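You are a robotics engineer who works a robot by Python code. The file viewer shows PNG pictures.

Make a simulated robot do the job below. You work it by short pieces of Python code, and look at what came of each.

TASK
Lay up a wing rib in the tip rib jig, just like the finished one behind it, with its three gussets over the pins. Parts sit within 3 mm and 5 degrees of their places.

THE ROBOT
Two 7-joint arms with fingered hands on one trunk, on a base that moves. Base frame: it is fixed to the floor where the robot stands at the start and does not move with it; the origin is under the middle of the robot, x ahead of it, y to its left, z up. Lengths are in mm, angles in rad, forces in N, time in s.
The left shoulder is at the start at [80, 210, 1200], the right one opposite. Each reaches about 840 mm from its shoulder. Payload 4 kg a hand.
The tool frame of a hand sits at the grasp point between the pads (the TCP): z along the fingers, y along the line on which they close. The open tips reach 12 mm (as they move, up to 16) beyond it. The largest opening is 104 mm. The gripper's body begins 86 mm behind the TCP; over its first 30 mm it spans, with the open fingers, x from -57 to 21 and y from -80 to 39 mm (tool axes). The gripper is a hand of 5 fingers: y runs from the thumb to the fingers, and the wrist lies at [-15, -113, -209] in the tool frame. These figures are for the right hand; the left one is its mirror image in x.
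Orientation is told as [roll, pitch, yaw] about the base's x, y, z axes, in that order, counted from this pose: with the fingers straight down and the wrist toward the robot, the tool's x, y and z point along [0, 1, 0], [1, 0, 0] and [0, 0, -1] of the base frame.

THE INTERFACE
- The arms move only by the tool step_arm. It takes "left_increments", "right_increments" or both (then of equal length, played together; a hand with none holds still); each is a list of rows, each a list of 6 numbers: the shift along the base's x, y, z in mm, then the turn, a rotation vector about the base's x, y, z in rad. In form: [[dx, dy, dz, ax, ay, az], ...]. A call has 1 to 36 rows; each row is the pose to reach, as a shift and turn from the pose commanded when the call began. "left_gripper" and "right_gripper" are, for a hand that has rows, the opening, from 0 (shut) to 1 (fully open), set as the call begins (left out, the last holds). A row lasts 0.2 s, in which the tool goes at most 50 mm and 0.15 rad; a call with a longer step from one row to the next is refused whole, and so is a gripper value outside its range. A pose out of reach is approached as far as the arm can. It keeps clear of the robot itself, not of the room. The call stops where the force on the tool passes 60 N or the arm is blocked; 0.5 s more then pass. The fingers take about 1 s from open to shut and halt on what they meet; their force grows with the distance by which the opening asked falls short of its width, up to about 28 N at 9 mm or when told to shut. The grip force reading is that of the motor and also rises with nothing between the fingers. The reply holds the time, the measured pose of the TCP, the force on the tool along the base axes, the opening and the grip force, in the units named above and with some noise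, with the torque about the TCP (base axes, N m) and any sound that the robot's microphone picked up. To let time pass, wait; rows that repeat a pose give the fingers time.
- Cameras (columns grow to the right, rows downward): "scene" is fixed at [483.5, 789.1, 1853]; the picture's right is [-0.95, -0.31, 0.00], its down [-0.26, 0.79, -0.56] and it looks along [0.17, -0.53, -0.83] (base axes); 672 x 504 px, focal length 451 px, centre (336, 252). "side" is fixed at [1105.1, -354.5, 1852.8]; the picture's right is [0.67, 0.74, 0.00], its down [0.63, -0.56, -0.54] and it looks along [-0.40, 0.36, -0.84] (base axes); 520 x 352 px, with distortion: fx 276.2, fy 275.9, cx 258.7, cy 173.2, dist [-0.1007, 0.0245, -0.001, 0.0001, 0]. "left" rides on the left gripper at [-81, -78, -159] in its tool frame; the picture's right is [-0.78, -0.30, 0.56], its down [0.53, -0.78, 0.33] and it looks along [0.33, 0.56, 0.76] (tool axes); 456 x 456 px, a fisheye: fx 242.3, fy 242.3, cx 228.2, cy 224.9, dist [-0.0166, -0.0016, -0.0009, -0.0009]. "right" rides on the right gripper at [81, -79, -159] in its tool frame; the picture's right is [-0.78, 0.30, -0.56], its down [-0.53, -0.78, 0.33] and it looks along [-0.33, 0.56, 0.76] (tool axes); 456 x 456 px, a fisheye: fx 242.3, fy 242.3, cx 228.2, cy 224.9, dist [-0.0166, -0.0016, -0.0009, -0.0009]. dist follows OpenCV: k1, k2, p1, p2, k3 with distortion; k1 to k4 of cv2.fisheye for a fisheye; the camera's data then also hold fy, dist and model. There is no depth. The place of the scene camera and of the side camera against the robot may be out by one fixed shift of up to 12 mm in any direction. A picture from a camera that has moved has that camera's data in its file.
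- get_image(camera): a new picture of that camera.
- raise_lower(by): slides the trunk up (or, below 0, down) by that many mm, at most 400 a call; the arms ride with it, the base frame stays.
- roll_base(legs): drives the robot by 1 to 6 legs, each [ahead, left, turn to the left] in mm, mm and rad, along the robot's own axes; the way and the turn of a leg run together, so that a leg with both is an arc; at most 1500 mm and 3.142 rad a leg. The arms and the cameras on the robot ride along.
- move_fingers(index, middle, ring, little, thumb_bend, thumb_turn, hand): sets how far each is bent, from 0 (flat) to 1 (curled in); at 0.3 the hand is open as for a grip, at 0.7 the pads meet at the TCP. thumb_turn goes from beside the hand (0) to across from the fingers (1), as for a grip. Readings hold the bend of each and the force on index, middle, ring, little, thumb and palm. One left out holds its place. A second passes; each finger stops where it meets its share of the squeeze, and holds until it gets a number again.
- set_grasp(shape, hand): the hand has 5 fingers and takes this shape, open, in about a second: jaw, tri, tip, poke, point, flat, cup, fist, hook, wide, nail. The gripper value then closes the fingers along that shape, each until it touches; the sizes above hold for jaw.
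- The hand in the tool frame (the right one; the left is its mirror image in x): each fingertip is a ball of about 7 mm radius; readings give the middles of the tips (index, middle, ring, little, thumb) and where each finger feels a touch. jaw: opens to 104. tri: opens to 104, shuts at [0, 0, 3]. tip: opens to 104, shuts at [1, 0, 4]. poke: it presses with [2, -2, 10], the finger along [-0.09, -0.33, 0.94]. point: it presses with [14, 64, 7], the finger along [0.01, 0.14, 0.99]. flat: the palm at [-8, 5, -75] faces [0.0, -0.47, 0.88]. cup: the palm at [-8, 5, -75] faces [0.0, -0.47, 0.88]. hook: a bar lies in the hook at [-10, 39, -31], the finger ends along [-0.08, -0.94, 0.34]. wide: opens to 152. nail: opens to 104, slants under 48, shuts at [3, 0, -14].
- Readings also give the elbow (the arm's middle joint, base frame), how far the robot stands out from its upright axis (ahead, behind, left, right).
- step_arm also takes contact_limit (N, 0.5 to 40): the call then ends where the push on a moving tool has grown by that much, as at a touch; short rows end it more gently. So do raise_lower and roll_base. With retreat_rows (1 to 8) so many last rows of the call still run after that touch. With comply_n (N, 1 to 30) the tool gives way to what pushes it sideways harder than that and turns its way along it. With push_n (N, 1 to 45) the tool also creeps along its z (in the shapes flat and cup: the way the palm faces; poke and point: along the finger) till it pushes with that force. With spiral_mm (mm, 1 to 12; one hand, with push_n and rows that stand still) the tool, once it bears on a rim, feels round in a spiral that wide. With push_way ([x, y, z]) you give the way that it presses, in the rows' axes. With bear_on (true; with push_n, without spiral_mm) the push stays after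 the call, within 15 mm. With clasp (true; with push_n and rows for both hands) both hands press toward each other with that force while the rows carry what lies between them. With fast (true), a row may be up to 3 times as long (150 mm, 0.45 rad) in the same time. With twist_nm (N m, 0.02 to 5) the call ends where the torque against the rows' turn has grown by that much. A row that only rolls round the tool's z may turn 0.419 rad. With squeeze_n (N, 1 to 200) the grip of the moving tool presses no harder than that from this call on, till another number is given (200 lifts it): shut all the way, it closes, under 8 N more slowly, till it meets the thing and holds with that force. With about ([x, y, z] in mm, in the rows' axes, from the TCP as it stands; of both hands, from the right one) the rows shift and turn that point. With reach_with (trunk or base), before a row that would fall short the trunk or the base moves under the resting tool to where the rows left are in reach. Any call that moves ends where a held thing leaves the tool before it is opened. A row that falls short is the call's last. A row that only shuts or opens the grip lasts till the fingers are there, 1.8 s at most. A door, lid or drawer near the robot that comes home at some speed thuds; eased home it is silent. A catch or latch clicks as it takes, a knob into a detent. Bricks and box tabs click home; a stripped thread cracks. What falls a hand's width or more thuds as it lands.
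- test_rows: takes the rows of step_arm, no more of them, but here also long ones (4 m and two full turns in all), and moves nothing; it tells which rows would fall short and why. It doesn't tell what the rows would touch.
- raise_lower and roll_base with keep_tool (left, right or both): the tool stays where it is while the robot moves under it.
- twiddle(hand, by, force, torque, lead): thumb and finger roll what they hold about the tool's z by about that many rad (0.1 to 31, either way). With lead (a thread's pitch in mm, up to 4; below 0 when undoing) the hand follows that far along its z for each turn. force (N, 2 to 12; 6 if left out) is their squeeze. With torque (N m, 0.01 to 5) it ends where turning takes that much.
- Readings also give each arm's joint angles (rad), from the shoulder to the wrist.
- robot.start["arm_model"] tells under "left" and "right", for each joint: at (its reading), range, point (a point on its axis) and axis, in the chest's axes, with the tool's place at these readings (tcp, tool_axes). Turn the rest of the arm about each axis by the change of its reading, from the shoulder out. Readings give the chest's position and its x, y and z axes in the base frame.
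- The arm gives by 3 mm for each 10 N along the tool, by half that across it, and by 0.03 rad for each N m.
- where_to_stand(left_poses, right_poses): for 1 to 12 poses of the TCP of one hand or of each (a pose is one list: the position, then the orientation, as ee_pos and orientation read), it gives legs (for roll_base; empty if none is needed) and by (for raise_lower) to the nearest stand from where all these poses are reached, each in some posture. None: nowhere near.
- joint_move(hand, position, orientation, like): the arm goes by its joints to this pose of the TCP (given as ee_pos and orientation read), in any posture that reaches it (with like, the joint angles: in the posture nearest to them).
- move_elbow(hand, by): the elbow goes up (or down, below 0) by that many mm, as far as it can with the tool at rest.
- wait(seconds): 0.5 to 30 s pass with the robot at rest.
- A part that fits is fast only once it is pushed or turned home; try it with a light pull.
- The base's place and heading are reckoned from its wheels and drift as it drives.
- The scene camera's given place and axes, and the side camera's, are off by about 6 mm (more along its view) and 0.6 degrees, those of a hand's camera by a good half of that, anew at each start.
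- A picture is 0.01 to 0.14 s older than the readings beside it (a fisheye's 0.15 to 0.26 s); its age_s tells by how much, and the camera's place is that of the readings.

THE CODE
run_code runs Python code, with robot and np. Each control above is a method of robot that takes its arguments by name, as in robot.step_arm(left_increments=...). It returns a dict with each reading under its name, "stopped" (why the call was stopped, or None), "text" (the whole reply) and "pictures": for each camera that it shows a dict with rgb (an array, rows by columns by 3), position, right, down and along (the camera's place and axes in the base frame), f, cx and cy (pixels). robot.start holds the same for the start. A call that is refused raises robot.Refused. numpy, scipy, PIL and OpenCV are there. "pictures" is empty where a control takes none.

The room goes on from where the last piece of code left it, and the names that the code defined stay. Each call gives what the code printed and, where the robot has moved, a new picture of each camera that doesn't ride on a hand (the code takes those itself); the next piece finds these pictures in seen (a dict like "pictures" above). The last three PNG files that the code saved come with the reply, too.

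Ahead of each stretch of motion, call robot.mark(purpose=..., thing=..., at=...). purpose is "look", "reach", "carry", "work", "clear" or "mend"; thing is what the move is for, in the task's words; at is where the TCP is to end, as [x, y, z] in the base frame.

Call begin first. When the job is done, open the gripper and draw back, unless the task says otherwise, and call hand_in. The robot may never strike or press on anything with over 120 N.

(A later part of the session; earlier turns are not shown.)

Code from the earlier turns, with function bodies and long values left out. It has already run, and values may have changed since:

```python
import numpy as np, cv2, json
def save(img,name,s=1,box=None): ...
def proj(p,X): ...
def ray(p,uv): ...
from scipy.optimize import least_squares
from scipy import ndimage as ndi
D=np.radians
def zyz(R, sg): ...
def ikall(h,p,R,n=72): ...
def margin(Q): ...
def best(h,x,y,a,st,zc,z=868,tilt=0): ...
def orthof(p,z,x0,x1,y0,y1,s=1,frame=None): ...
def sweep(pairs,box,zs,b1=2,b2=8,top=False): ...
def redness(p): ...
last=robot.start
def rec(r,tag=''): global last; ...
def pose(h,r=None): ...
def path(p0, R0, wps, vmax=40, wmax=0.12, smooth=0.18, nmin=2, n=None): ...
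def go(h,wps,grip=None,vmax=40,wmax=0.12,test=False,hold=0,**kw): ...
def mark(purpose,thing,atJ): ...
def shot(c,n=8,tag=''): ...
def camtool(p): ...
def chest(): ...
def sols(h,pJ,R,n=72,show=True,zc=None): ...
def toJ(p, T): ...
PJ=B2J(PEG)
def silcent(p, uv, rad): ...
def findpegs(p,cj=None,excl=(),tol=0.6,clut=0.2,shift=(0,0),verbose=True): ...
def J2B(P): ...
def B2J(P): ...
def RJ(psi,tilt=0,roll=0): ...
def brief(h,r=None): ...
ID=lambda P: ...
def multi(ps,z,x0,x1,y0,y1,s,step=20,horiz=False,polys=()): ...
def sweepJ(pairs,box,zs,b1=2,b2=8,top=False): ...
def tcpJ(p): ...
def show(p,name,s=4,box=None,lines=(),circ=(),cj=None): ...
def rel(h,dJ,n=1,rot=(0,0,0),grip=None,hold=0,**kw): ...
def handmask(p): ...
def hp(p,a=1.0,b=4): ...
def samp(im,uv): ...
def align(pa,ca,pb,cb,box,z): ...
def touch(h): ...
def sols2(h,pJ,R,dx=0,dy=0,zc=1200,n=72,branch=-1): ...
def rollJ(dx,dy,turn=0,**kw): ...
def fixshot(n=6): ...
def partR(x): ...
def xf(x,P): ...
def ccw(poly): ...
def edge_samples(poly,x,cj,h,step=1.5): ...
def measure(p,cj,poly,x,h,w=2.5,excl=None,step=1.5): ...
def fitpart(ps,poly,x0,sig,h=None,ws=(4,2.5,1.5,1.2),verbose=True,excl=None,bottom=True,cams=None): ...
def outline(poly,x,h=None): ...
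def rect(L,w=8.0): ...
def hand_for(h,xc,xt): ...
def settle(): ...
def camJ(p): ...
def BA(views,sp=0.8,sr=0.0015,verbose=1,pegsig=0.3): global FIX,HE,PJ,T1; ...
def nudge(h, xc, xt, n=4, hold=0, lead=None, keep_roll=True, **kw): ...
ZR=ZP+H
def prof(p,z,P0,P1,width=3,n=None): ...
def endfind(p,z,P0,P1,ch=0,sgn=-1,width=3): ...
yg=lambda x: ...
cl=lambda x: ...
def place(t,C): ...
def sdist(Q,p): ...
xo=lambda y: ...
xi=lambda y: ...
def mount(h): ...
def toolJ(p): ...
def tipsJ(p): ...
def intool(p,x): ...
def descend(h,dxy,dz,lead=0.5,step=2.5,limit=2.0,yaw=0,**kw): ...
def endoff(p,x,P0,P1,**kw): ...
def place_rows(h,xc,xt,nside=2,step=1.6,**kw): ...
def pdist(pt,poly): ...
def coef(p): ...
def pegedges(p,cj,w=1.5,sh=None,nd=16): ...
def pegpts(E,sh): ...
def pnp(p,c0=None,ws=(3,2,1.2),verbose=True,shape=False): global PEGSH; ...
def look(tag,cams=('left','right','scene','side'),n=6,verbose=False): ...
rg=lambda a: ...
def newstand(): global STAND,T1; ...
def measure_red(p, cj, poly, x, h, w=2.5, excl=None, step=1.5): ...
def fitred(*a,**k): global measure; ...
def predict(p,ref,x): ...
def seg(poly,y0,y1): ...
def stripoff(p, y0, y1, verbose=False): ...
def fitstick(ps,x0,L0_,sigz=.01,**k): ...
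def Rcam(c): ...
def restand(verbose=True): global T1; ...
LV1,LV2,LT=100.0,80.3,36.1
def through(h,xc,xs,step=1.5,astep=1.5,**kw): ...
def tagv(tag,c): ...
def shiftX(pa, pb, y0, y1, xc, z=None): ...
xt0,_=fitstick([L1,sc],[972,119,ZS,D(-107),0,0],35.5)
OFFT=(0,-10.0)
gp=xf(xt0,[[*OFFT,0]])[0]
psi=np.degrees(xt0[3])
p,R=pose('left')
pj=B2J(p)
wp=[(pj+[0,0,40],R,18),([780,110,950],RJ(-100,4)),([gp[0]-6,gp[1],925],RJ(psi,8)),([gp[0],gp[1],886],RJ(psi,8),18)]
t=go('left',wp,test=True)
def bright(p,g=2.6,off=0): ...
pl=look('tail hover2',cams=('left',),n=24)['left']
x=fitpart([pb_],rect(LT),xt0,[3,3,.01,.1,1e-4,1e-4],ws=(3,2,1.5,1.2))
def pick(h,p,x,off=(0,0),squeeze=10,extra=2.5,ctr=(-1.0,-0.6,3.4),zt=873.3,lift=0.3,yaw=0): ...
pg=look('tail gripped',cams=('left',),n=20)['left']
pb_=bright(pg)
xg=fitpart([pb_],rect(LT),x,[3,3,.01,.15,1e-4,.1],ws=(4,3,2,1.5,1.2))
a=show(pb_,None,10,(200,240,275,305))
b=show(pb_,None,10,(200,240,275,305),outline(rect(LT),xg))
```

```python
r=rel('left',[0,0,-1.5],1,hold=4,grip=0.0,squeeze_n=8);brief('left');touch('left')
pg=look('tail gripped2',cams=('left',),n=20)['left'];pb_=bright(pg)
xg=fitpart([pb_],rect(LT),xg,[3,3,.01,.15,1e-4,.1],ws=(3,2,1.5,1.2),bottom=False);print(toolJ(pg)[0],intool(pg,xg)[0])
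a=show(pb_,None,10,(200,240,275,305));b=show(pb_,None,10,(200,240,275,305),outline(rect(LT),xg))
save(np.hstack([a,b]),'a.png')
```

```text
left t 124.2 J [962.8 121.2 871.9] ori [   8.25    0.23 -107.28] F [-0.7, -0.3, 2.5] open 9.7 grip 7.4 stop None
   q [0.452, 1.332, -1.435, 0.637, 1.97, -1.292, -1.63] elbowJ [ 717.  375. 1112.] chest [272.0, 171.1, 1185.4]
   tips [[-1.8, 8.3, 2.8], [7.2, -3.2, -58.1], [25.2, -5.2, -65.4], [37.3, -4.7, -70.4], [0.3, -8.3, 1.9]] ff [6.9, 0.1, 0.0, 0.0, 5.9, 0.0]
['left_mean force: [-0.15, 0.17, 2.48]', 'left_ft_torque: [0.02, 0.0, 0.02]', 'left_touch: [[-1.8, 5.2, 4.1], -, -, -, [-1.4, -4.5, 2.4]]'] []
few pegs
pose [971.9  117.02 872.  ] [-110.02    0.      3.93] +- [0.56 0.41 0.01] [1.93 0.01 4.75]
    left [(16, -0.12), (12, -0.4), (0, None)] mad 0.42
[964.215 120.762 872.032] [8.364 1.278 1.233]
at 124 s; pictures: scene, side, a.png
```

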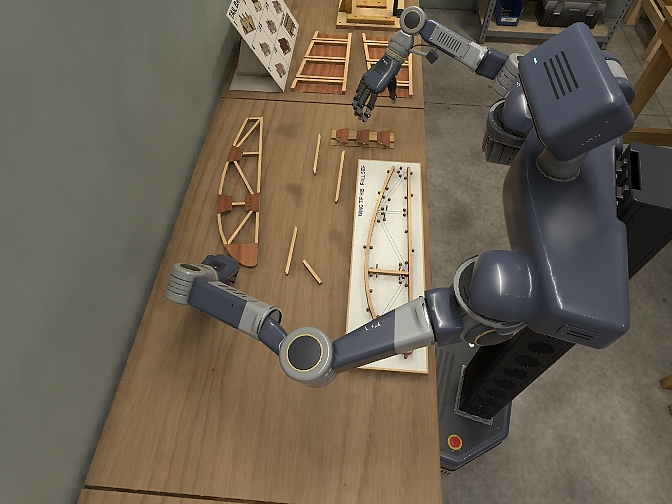

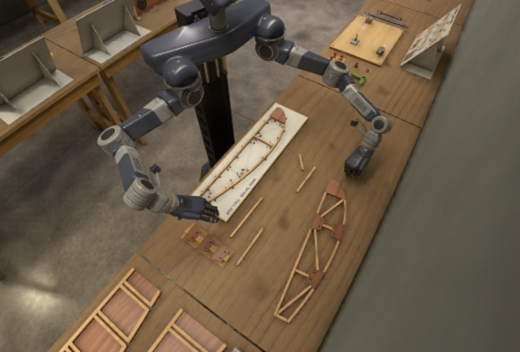

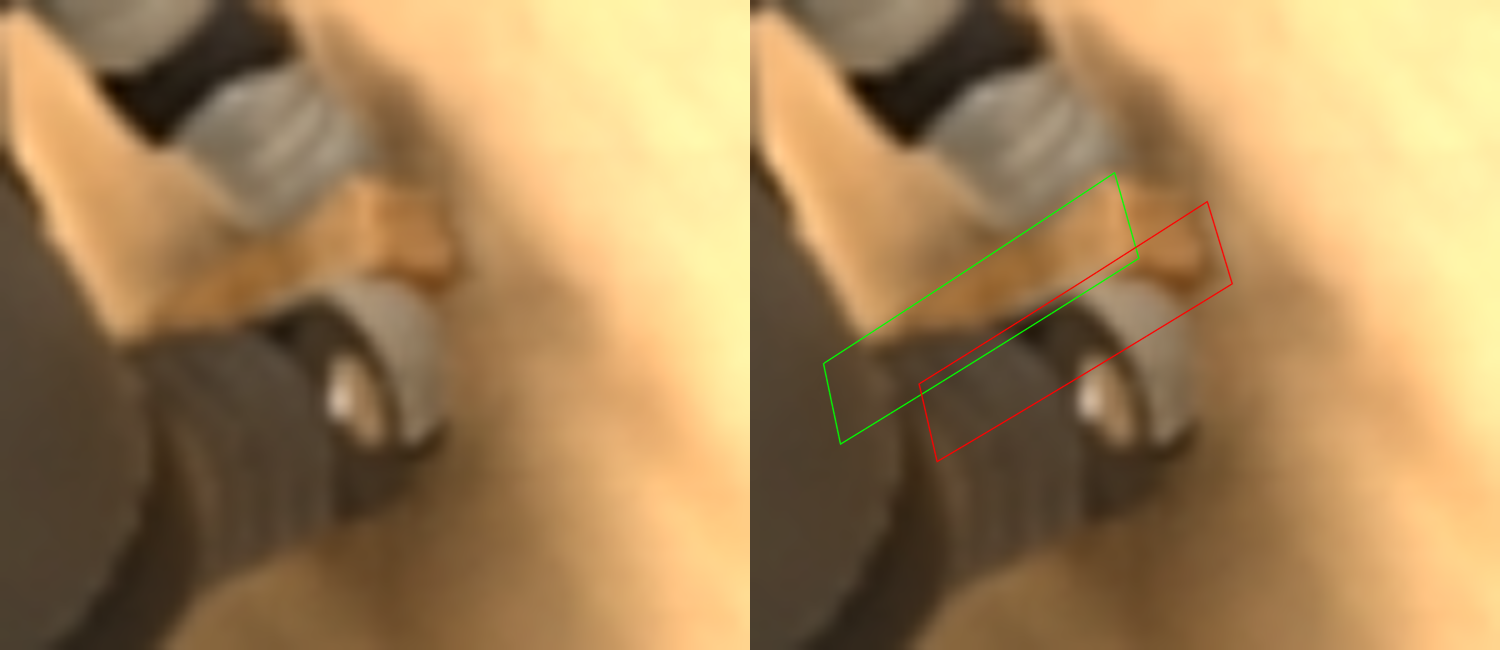

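```python
import inspect
v=look('tail gripped3',n=12)
save(v['scene']['rgb'],'a.png',2)
show(bright(v['left'],1.6),'b.png',2,lines=outline(rect(LT),xg))
save(v['right']['rgb'],'c.png',2)
brief('left');print(last.get('left_fingertips'))
```

```text
few pegs
left t 124.2 J [962.8 121.2 871.9] ori [   8.25    0.23 -107.28] F [-0.7, -0.3, 2.5] open 9.7 grip 7.4 stop None
   q [0.452, 1.332, -1.435, 0.637, 1.97, -1.292, -1.63] elbowJ [ 717.  375. 1112.] chest [272.0, 171.1, 1185.4]
   tips [[-1.8, 8.3, 2.8], [7.2, -3.2, -58.1], [25.2, -5.2, -65.4], [37.3, -4.7, -70.4], [0.3, -8.3, 1.9]] ff [6.9, 0.1, 0.0, 0.0, 5.9, 0.0]
[[-1.8, 8.3, 2.8], [7.2, -3.2, -58.1], [25.2, -5.2, -65.4], [37.3, -4.7, -70.4], [0.3, -8.3, 1.9]]
at 124 s; pictures: a.png, b.png, c.png
```

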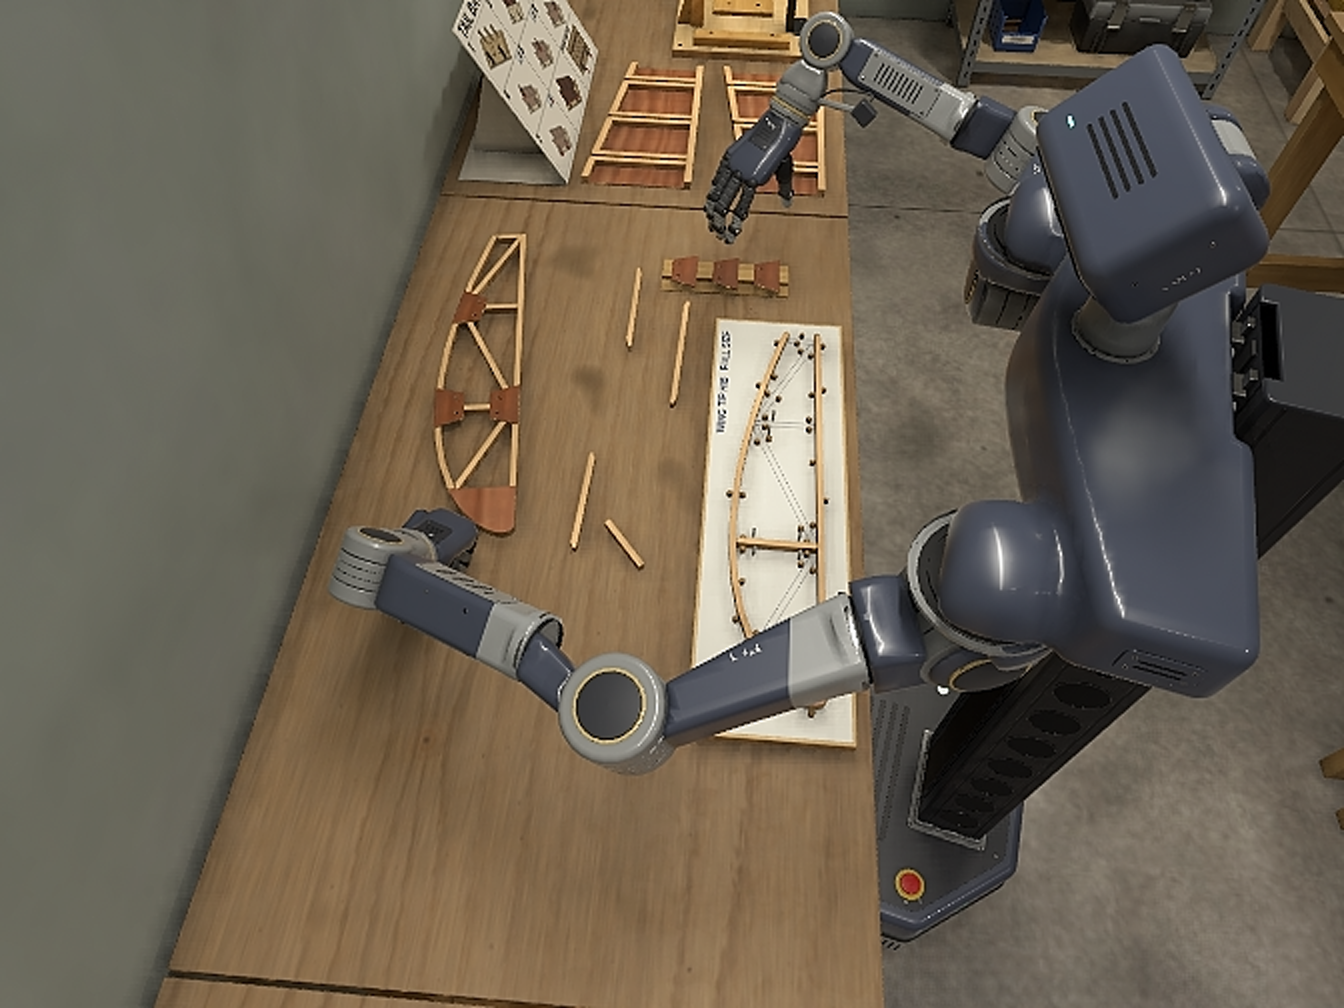

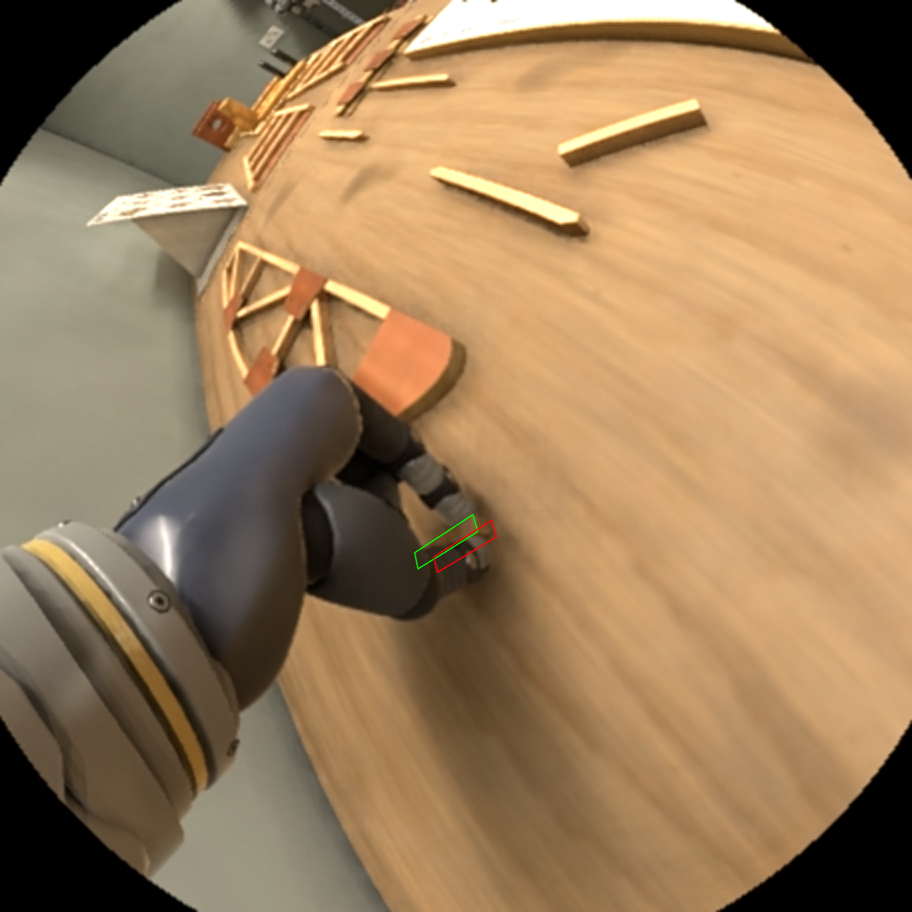

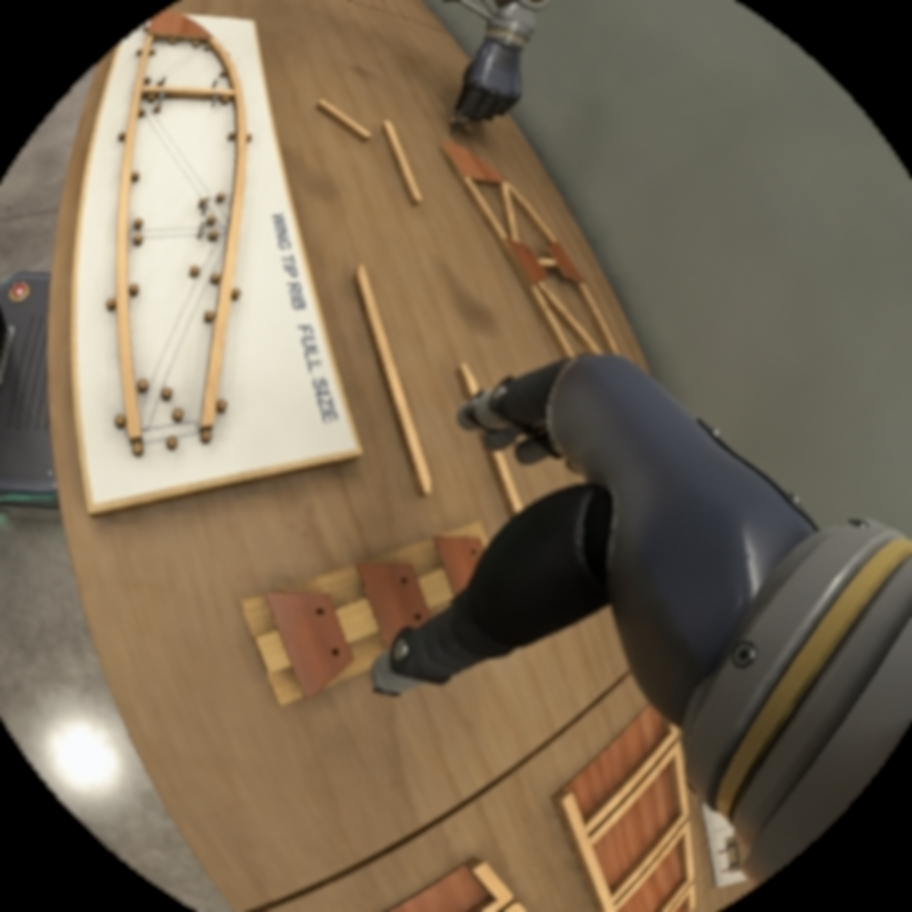

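```python
v=look('tail gripped3',cams=('left',),n=24);pl=v['left']
b=bright(pl,2.8)
a1=show(b,None,10,box=(190,235,270,305));a2=show(b,None,10,box=(190,235,270,305),lines=outline(rect(LT),xg))
save(np.hstack([a1,a2]),'a.png')
print(toolJ(pl)); print(intool(pl,xg))
xtT=np.array([536.8,-308.9,ZR+22,D(-90),0,0])
w=hand_for('left',xg,xtT);print(w[0])
p0,R0_=pose('left')
go('left',[(B2J(p0)+[0,0,45],R0_),(np.array([760,-80,950]),RJ(-97,8)),w],test=True)
print([k for k in last.keys()])
```

```text
few pegs
(array([964.15 , 120.783, 872.026]), array([[ 0.945, -0.298,  0.137],
       [-0.296, -0.954, -0.04 ],
       [ 0.143, -0.003, -0.99 ]]))
(array([8.432, 1.279, 1.237]), array([[-0.055,  0.989,  0.139],
       [ 0.997,  0.046,  0.066],
       [ 0.058,  0.142, -0.988]]))
[ 526.804 -308.081  911.944]
19 every row is in reach
left fingertips at the last pose, as now bent (base frame): [[587.0, -189.0, 909.0], [583.0, -174.0, 970.0], [597.0, -167.0, 979.0], [608.0, -163.0, 986.0], [583.0, -172.0, 909.0]]
['stopped', 'text', 'time_s', 'left_ee_pos', 'left_orientation', 'left_wrist_force', 'left_mean force', 'left_ft_torque', 'left_opening', 'left_grasp_force', 'left_shape', 'left_bend', 'left_finger forces', 'left_fingertips', 'left_touch', 'left_joint angles', 'left_elbow', 'right_ee_pos', 'right_orientation', 'right_wrist_force', 'right_mean force', 'right_ft_torque', 'right_opening', 'right_grasp_force', 'right_shape', 'right_bend', 'right_finger forces', 'right_fingertips', 'right_joint angles', 'right_elbow', "left joints allow a turn about the tool's z of", 'trunk travel left (down, up)', 'robot x, y, heading', 'stands out', 'chest position', 'chest axes', 'pictures']
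at 124 s; pictures: scene, side, a.png
```

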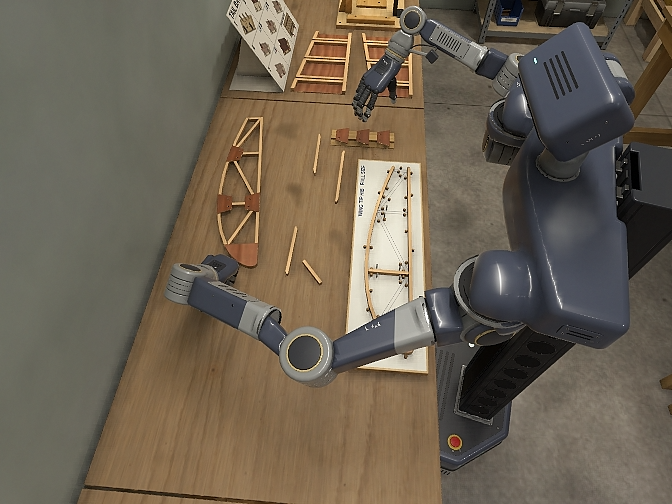

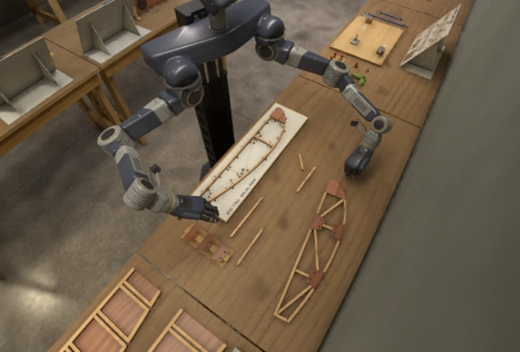

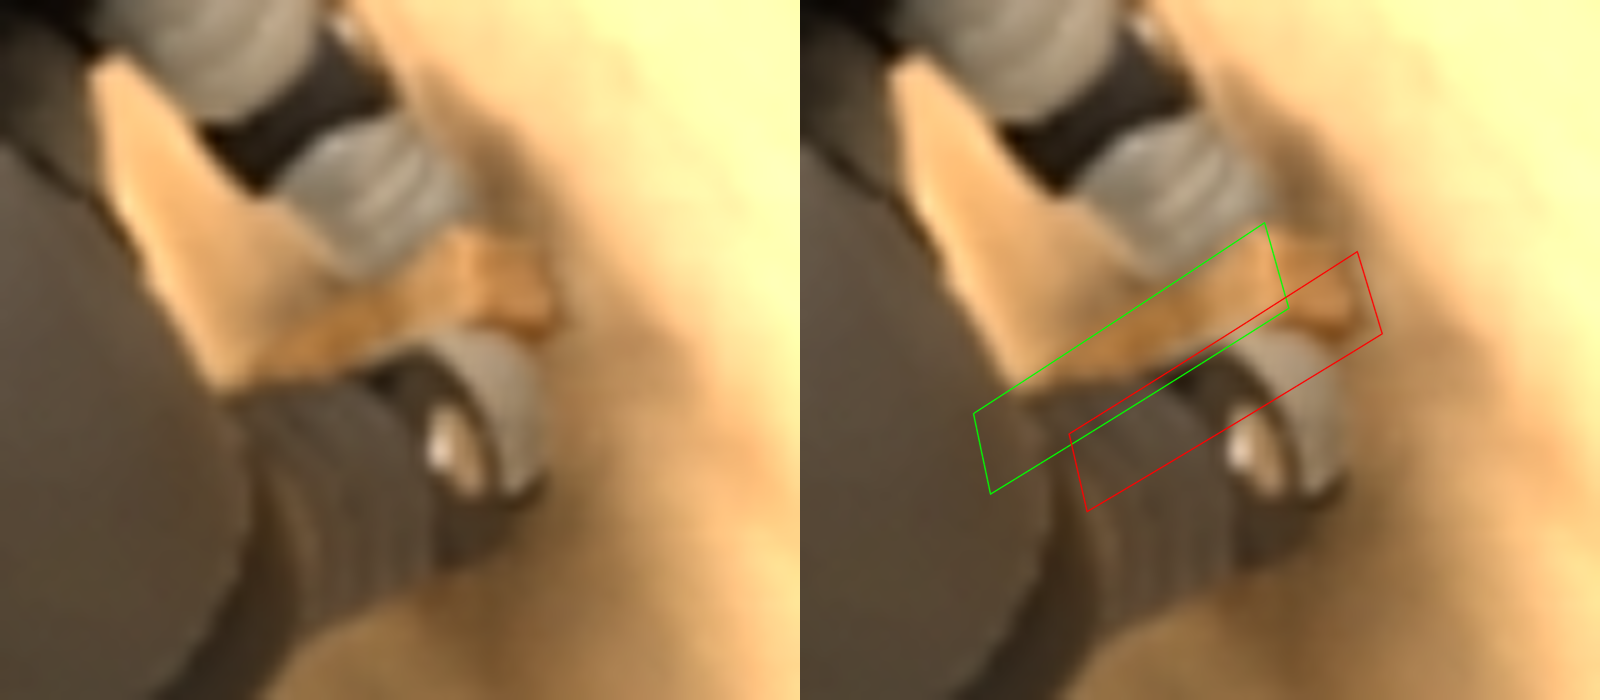

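```python
mark('carry','tail post',[527,-308,892])
p0,R0_=pose('left')
r=go('left',[(B2J(p0)+[0,0,20],R0_,10),(B2J(p0)+[-25,-20,62],R0_,25),(np.array([640,-200,945]),RJ(-92,8),42),(w[0]+[0,0,12],w[1],32),(w[0]+[0,0,2],w[1],10)],hold=2);brief('left');touch('left')
v=look('tail hover',n=16,verbose=True);pl=v['left'];pr=v['right']
xp=predict(pl,pg,xg);print(xp[:3],np.degrees(xp[3:]))
uv=proj(camJ(pl),xp[:3])[0].astype(int);bx=(uv[0]-55,uv[1]-55,uv[0]+65,uv[1]+45)
a1=show(bright(pl,1.5),None,7,box=bx);a2=show(bright(pl,1.5),None,7,box=bx,lines=outline(rect(LT),xp))
save(np.hstack([a1,a2]),'a.png')
uv=proj(camJ(pr),xp[:3])[0].astype(int);bx=(max(0,uv[0]-50),uv[1]-50,uv[0]+50,uv[1]+50)
a1=show(bright(pr,1.3),None,8,box=bx);a2=show(bright(pr,1.3),None,8,box=bx,lines=outline(rect(LT),xp))
save(np.hstack([a1,a2]),'b.png')
save(pl['rgb'],'c.png',2)
```

```text
left t 129.9 J [ 529.  -307.   912.9] ori [  7.73  -3.84 -87.46] F [-0.4, 0.3, -0.4] open 7.0 grip 4.2 stop None
   q [-0.609, 1.504, -1.737, 1.138, 1.033, -0.85, 0.677] elbowJ [ 645.   84. 1169.] chest [271.3, 169.1, 1185.4]
   tips [[-1.4, 9.9, 3.4], [9.1, -2.8, -55.3], [24.8, -6.0, -61.9], [36.3, -7.7, -66.9], [0.6, -10.7, 2.7]] ff [2.5, 0.1, 0.0, 0.0, 2.5, 0.0]
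['left_mean force: [-0.06, -0.09, -0.03]', 'left_ft_torque: [-0.01, 0.03, -0.01]', 'left_touch: [[-1.0, 4.7, 4.5], -, -, -, [0.3, -1.8, 3.0]]'] []
left tail hover pegs 13 pts 97 mad 0.18 [1.46 0.79 0.9 ] [-0.1 -0.3 -2.4] 0.11
right tail hover pegs 5 pts 33 mad 0.1 [0.11 0.71 0.51] [-1.2  0.3  0.4] 0.06
[ 537.53  -307.167  912.599] [-90.108  -0.371  -0.053]
at 130 s; pictures: scene, side, a.png, b.png, c.png
```

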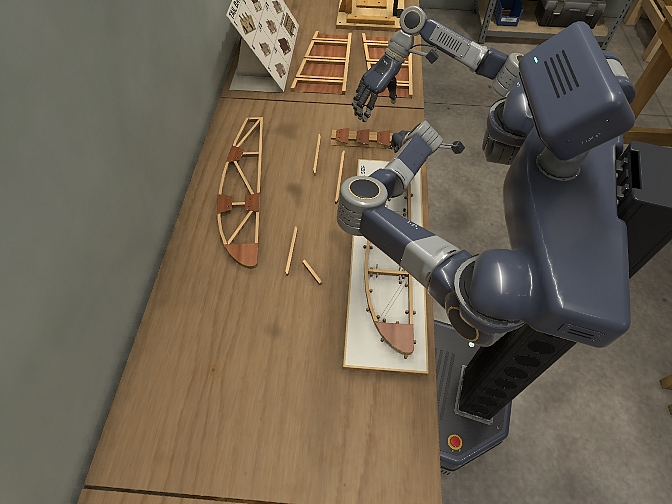

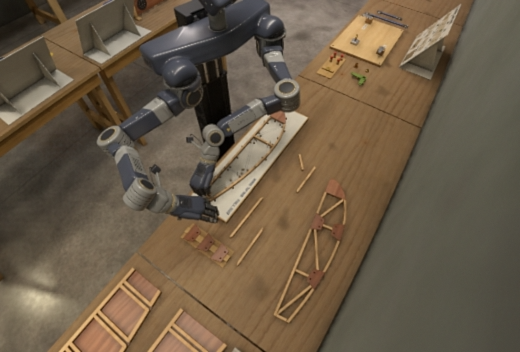

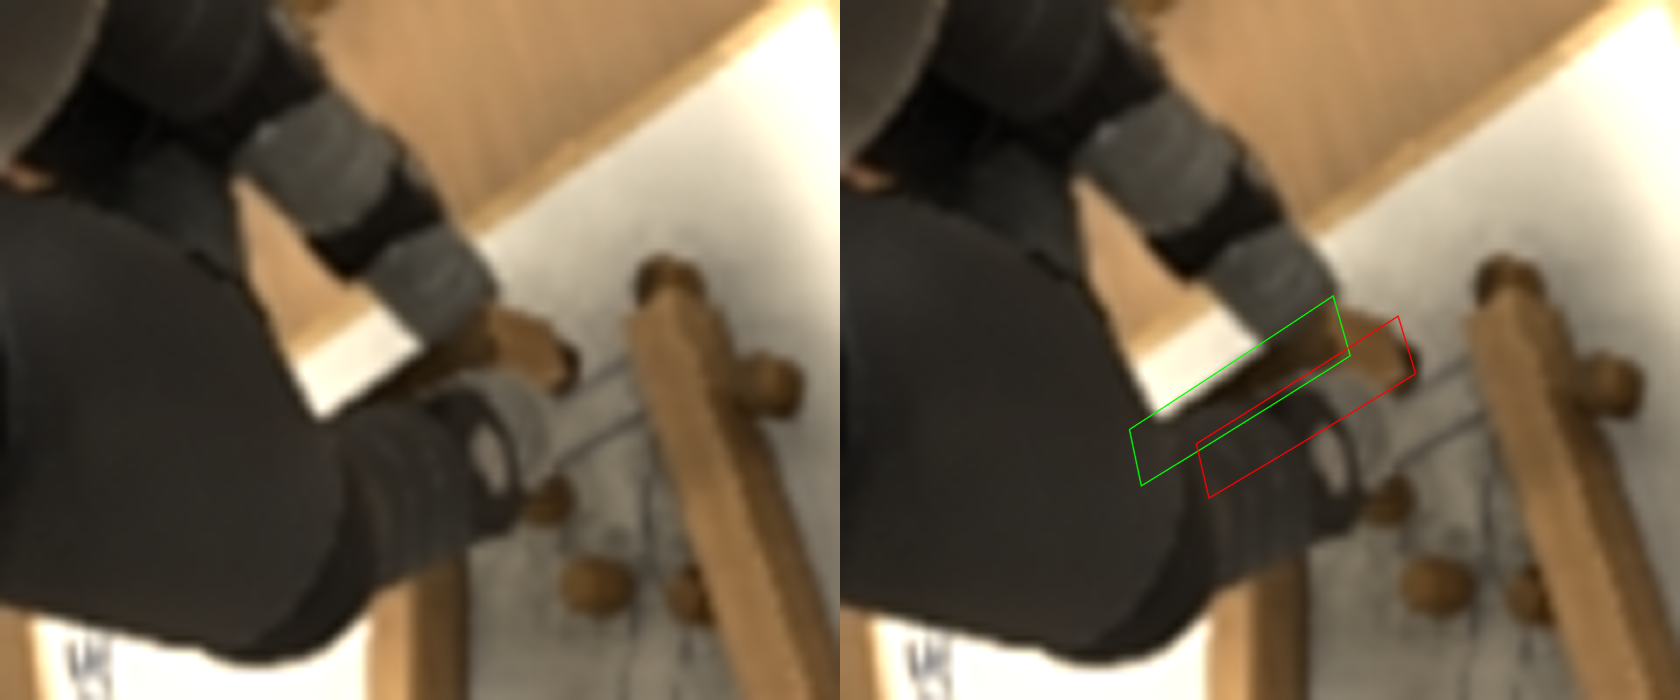

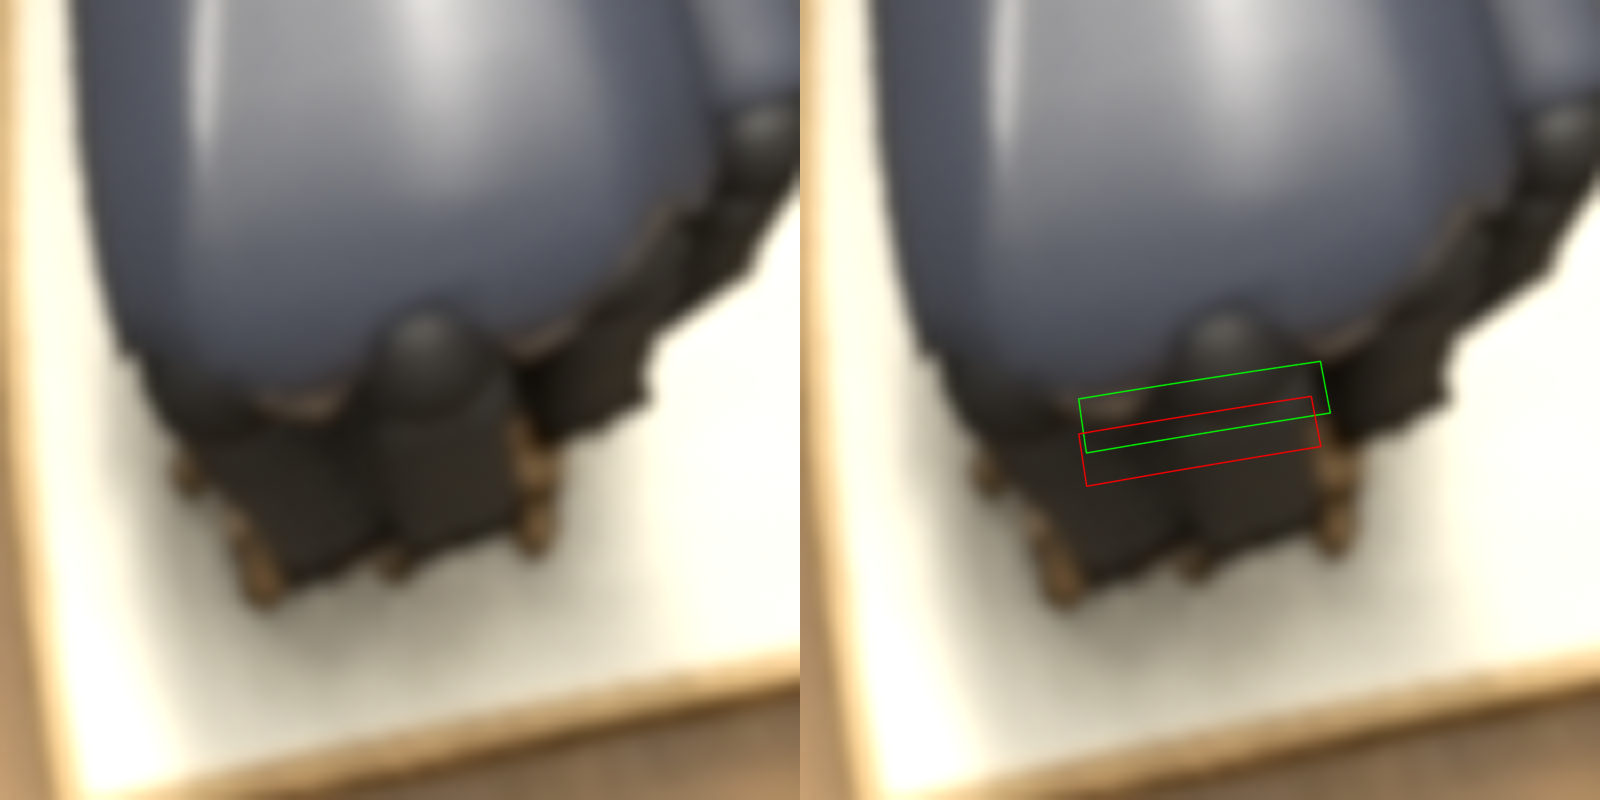

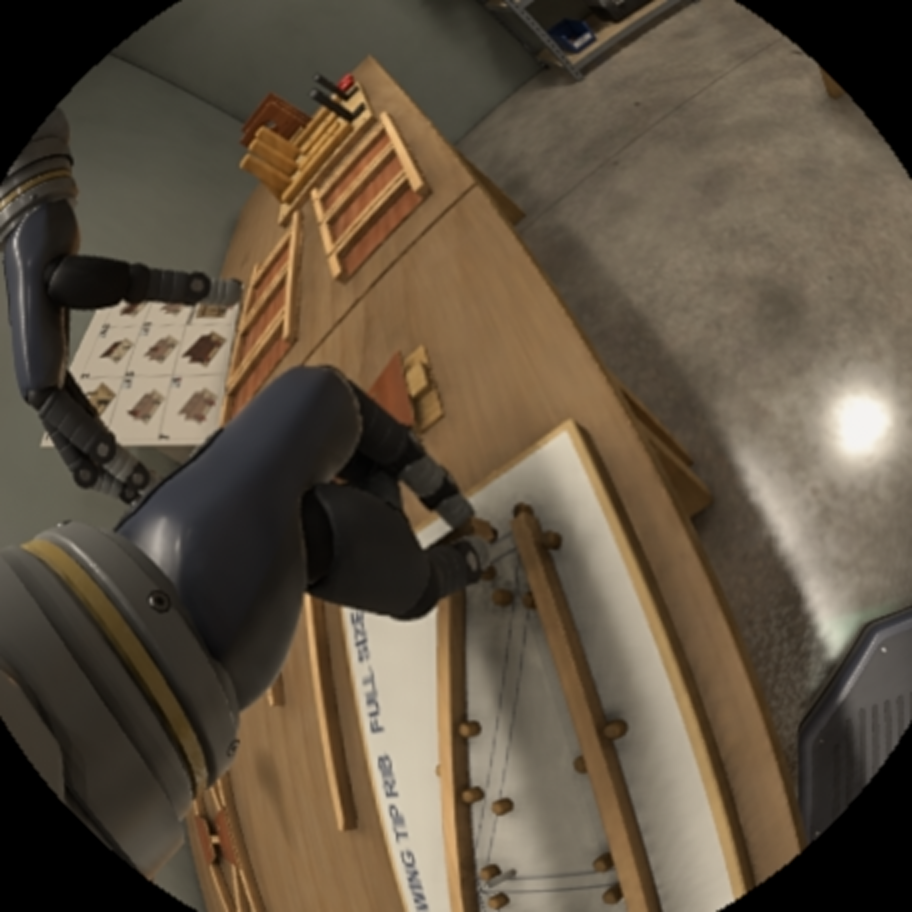

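```python
v=look('tail hover',cams=('left',),n=30,verbose=True);pl=v['left']
bx=(212,250,257,285);s=30
im=show(bright(pl,2.4),None,s,box=bx)
for u in range(215,257,5): cv2.line(im,(int((u-bx[0]+.5)*s),0),(int((u-bx[0]+.5)*s),12),(0,255,0),1);cv2.putText(im,str(u),(int((u-bx[0]+.5)*s)-15,28),0,.5,(0,255,0),1)
for u in range(250,285,5): cv2.line(im,(0,int((u-bx[1]+.5)*s)),(12,int((u-bx[1]+.5)*s)),(0,255,0),1);cv2.putText(im,str(u),(14,int((u-bx[1]+.5)*s)+5),0,.5,(0,255,0),1)
save(im,'a.png')
save(show(bright(pl,2.4),None,s,box=bx,lines=outline(rect(LT),xp),circ=[(np.r_[q[:2],883.5],3.5) for q in PJ[:8]]),'b.png')
print(toolJ(pl),tipsJ(pl));print(PJ[:10]);print(last['text'])
```

```text
left tail hover pegs 13 pts 100 mad 0.18 [1.44 0.86 0.91] [ 0.1 -0.2 -2.5] 0.12
(array([ 528.978, -306.266,  912.536]), array([[ 0.99 ,  0.045,  0.136],
       [ 0.053, -0.997, -0.06 ],
       [ 0.133,  0.066, -0.989]])) [[ 528.498 -316.412  909.646]
 [ 530.357 -299.679  968.245]
 [ 544.856 -295.255  976.64 ]
 [ 555.484 -292.647  982.995]
 [ 529.457 -295.73   909.234]]
[[ 558.546 -316.949  880.789]
 [ 536.162 -316.972  880.789]
 [ 514.233 -316.998  880.789]
 [ 572.596 -299.05   880.789]
 [ 543.077 -300.595  880.789]
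 [ 506.027 -297.914  880.789]
 [ 538.013 -285.187  880.789]
 [ 523.268 -277.293  880.789]
 [ 575.719 -231.652  880.789]
 [ 597.597 -213.957  880.789]]
time_s: 129.9
left_ee_pos: [585.9, -179.3, 912.9]
left_orientation: [0.135, -0.067, -1.28]
left_wrist_force: [-0.4, 0.3, -0.4]
left_mean force: [-0.06, -0.09, -0.03]
left_ft_torque: [-0.01, 0.03, -0.01]
left_opening: 7.0
left_grasp_force: 4.2
left_shape: tip
left_bend: [0.67, 0.98, 1.0, 1.0, 0.68, 1.0]
left_finger forces: [2.5, 0.1, 0.0, 0.0, 2.5, 0.0]
left_fingertips: [[-1.4, 9.9, 3.4], [9.1, -2.8, -55.3], [24.8, -6.0, -61.9], [36.3, -7.7, -66.9], [0.6, -10.7, 2.7]]
left_touch: [[-1.0, 4.7, 4.5], -, -, -, [0.3, -1.8, 3.0]]
left_joint angles: [-0.609, 1.504, -1.737, 1.138, 1.033, -0.85, 0.677]
left_elbow: [603.1, 227.8, 1168.5]
right_ee_pos: [696.3, -263.6, 1009.6]
right_orientation: [-0.002, 0.0, 1.028]
right_wrist_force: [-0.2, 0.0, 0.3]
right_mean force: [-0.13, -0.13, 0.11]
right_ft_torque: [0.02, -0.01, 0.0]
right_opening: 103.9
right_grasp_force: 0.0
right_shape: jaw
right_bend: [0.3, 0.3, 0.3, 0.3, 0.3, 0.97]
right_finger forces: [0.0, 0.0, 0.1, 0.0, 0.1, 0.1]
right_fingertips: [[6.0, 57.2, 2.7], [-11.4, 58.5, 3.8], [-28.4, 58.8, 0.2], [-43.6, 57.0, -19.0], [0.0, -59.1, 1.5]]
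right_joint angles: [1.485, 1.447, -1.281, 1.349, 1.972, -1.559, -1.131]
right_elbow: [357.9, -336.3, 1143.4]
left joints allow a turn about the tool's z of: [1.222, -1.396]
trunk travel left (down, up): [-561.0, 279.0]
robot x, y, heading: [271.1, 169.5, 0.009]
stands out: [500.0, 270.0, 297.0, 596.0]
chest position: [271.3, 169.1, 1185.4]
chest axes: [[1.0, 0.0051, -0.0021], [-0.0051, 1.0, 0.0024], [0.0021, -0.0024, 1.0]]
at 130 s; pictures: a.png, b.png
```

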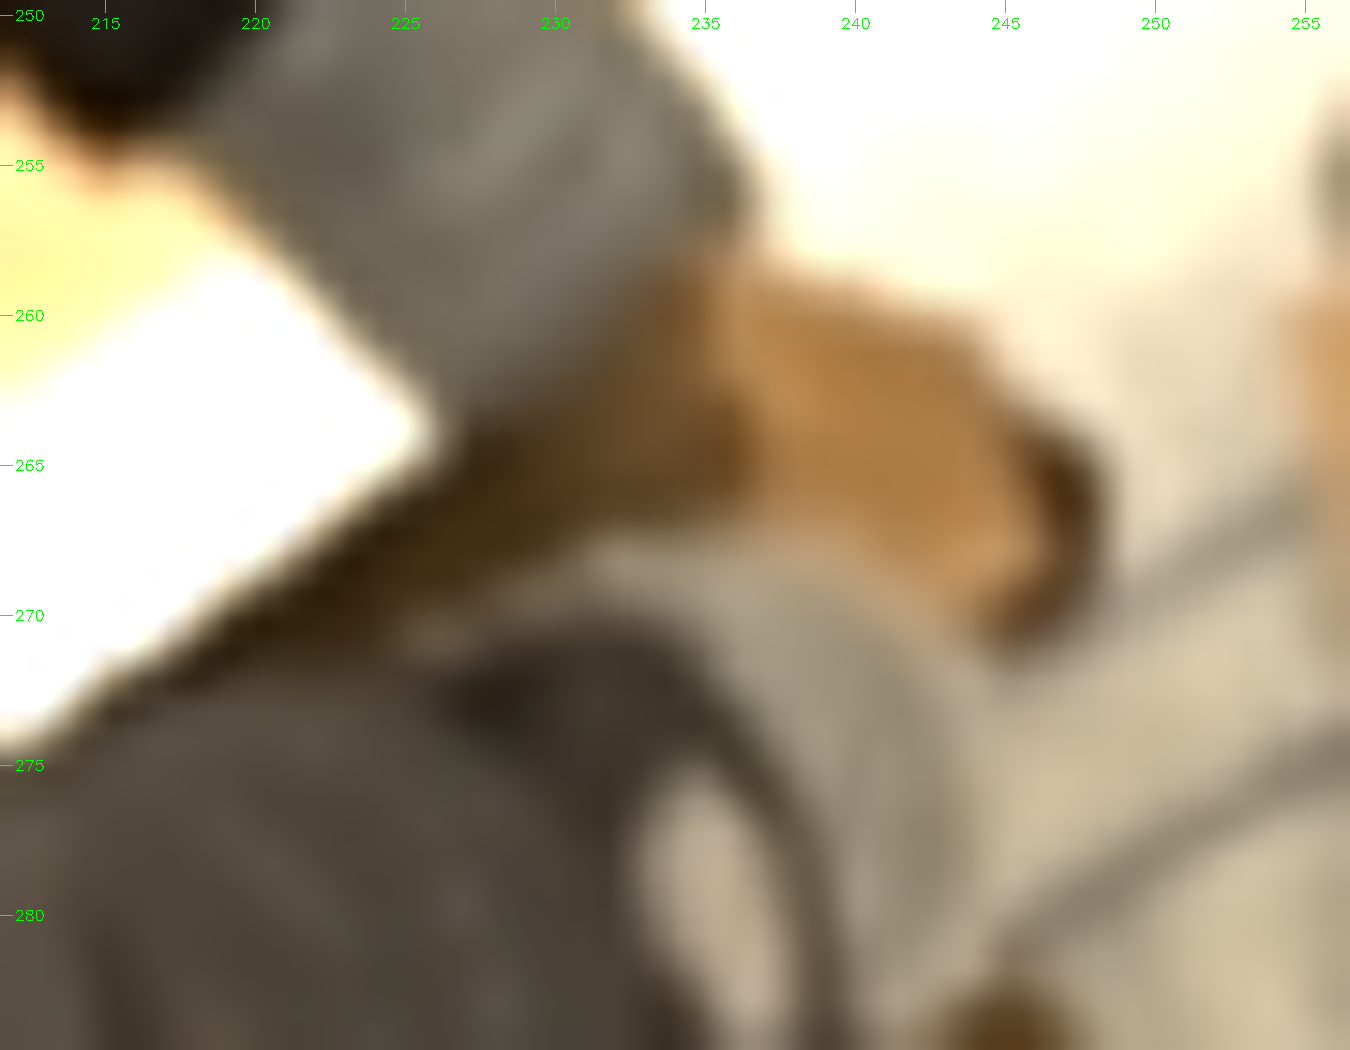

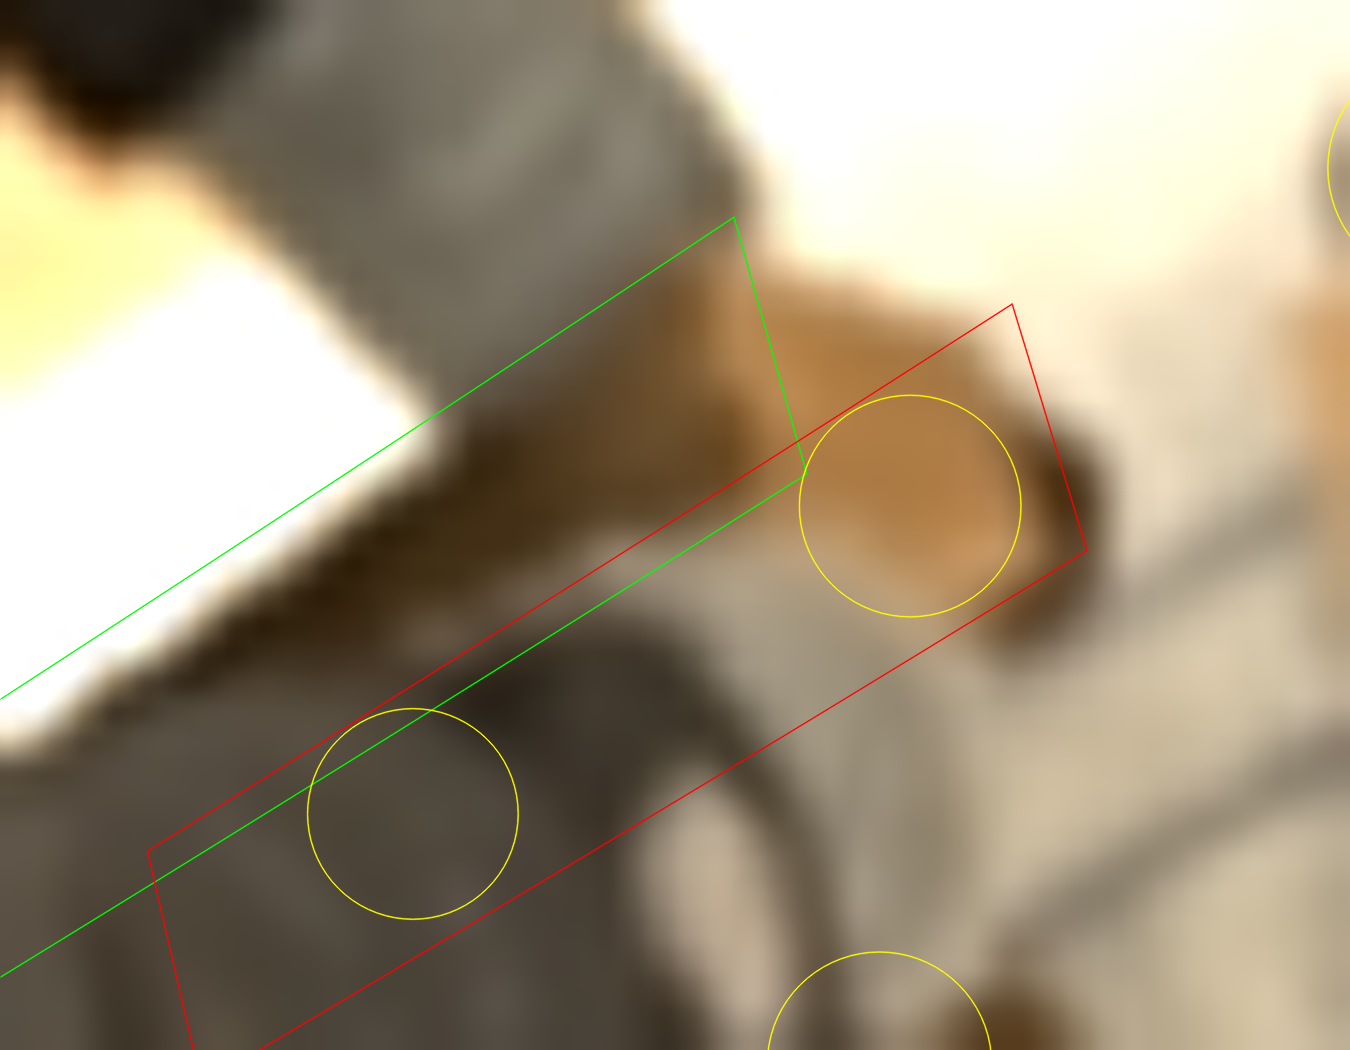

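```python
def edgepts(p,A,B,n=6,w=2.0,ch=(1,1,1),sgn=0):
    # subpixel edge points near the image segment A-B (max gradient across it)
    if 'coef' not in p: p['coef']=[ndi.spline_filter(p['f32'][:,:,c].astype(np.float64)) for c in range(3)]
    A,B=np.array(A,float),np.array(B,float);t=(B-A)/np.linalg.norm(B-A);nn=np.array([-t[1],t[0]]);s=np.arange(-w,w+.01,.05);out=[]
    for q in np.linspace(A,B,n):
        val=0
        for o in (-.5,0,.5):
            uv=q+o*t+s[:,None]*nn;val=val+sum(k*ndi.map_coordinates(c,[uv[:,1],uv[:,0]],order=3,prefilter=False) for k,c in zip(ch,p['coef']))
        g=ndi.gaussian_filter1d(val,6,order=1,mode='nearest');g=np.abs(g) if sgn==0 else sgn*g
        i=np.argmax(g);out.append(q+s[i]*nn)
    return np.array(out)
def fitedges(p,E,x0,sig,extra=None,verbose=True,px=0.25):
    # E: list of (P0,P1 in part coords, image points)
    c=camJ(p);x0=np.array(x0,float);sig=np.array(sig,float)
    def f(x):
        r=[]
        for P0,P1,uv in E:
            a,b=xf(x,[P0,P1]);d=ray(c,uv);n=np.cross(a-c['position'],b-c['position']);n/=np.linalg.norm(n)
            r.append((d/np.linalg.norm(d,axis=1)[:,None])@n*p['f']/px/np.sqrt(len(uv)/2))
        r.append((x-x0)/sig)
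        if extra: r.append(np.atleast_1d(extra(x)))
        return np.concatenate(r)
    s=least_squares(f,x0,x_scale=[1,1,1,.02,.02,.02]);C=np.linalg.inv(s.jac.T@s.jac);x=s.x
    if verbose: print('pose',x[:3].round(2),np.degrees(x[3:]).round(1),'+-',np.sqrt(np.diag(C))[:3].round(2),np.degrees(np.sqrt(np.diag(C))[3:]).round(1),'res',s.fun.round(1))
    return x
def tailE(p,x):
    c=camJ(p);L=LT/2;E=[]
    for P0,P1,a,b,n,ch in (([4,-L,0],[4,L,0],.38,.72,8,(1,1,1)),([4,-L,0],[4,-L,-12],.4,.8,4,(0,1,1)),([4,-L,0],[-4,-L,0],.25,.85,4,(1,1,0)),([4,-L,-12],[-4,-L,-12],.5,.9,4,(1,1,0))):
        P0,P1=np.array(P0,float),np.array(P1,float);uv=proj(c,xf(x,[P0+a*(P1-P0),P0+b*(P1-P0)]))
        E.append((P0,P1,edgepts(p,uv[0],uv[1],n,w=1.8,ch=ch)))
    return E
x=xp.copy();x[0]+=1.2;x[1]+=0.5;x[2]-=0.5;x[3]+=D(2)
xpr=xp.copy();xpr[2]-=0.7
for it in range(2):
    E=tailE(pl,x);x=fitedges(pl,E,xpr,[5,3,.7,D(6),D(3),D(3)])
for e in E: print(e[2].round(1).tolist())
xh=x;print(intool(pl,xh)); print('near end',xf(xh,[[0,-LT/2,-6],[0,LT/2,-6]]))
save(show(bright(pl,1.8),None,s,box=bx,lines=outline(rect(LT),xh)),'b.png')
print(stripoff(pl,-312,-270))
print(xi(-308.9),xi(-305),xi(-312.6))
```

```text
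pose [ 537.19 -306.45  912.11] [-94.6  -8.4  -0.4] +- [0.49 0.47 0.69] [1.1 1.2 2.5] res [ 0.5  0.2  0.2  0.3  0.  -0.3  0.1 -0.  -0.5 -0.2  0.6  0.8  0.7  1.5 -0.3  0.1  0.1 -0.6 -0.9 -1.1 -0.1  0.2  0.3 -0.7 -2.7 -0.1]
pose [ 536.44 -306.47  912.19] [-96.9 -10.6   0.8] +- [0.49 0.47 0.69] [1.2 1.2 2.4] res [ 0.8  0.6  0.2  0.2  0.2  0.2 -0.4 -0.5 -0.7  0.4  0.4  0.9  1.6  0.7 -0.3  0.5 -0.4 -1.2 -1.1 -0.5 -0.2  0.2  0.4 -1.1 -3.4  0.3]
[[224.7, 264.9], [223.5, 265.8], [222.4, 266.8], [221.2, 267.6], [219.9, 268.4], [218.7, 269.2], [217.6, 270.2], [216.4, 271.1]]
[[239.8, 258.9], [241.1, 259.5], [242.6, 259.8], [244.0, 260.2]]
[[235.4, 260.5], [236.0, 262.3], [236.6, 264.1], [236.6, 266.0]]
[[247.8, 264.3], [248.3, 265.5], [248.5, 266.6], [248.4, 267.9]]
(array([7.333, 0.519, 1.368]), array([[-0.176,  0.935,  0.307],
       [ 0.983,  0.149,  0.11 ],
       [ 0.057,  0.321, -0.945]]))
near end [[ 517.745 -304.129  909.611]
 [ 552.975 -308.379  902.974]]
[(np.float64(-0.0), 0), (np.float64(-0.1), 33)]
556.593438754986 557.8532983648455 555.3929085168415
at 130 s; pictures: b.png
```

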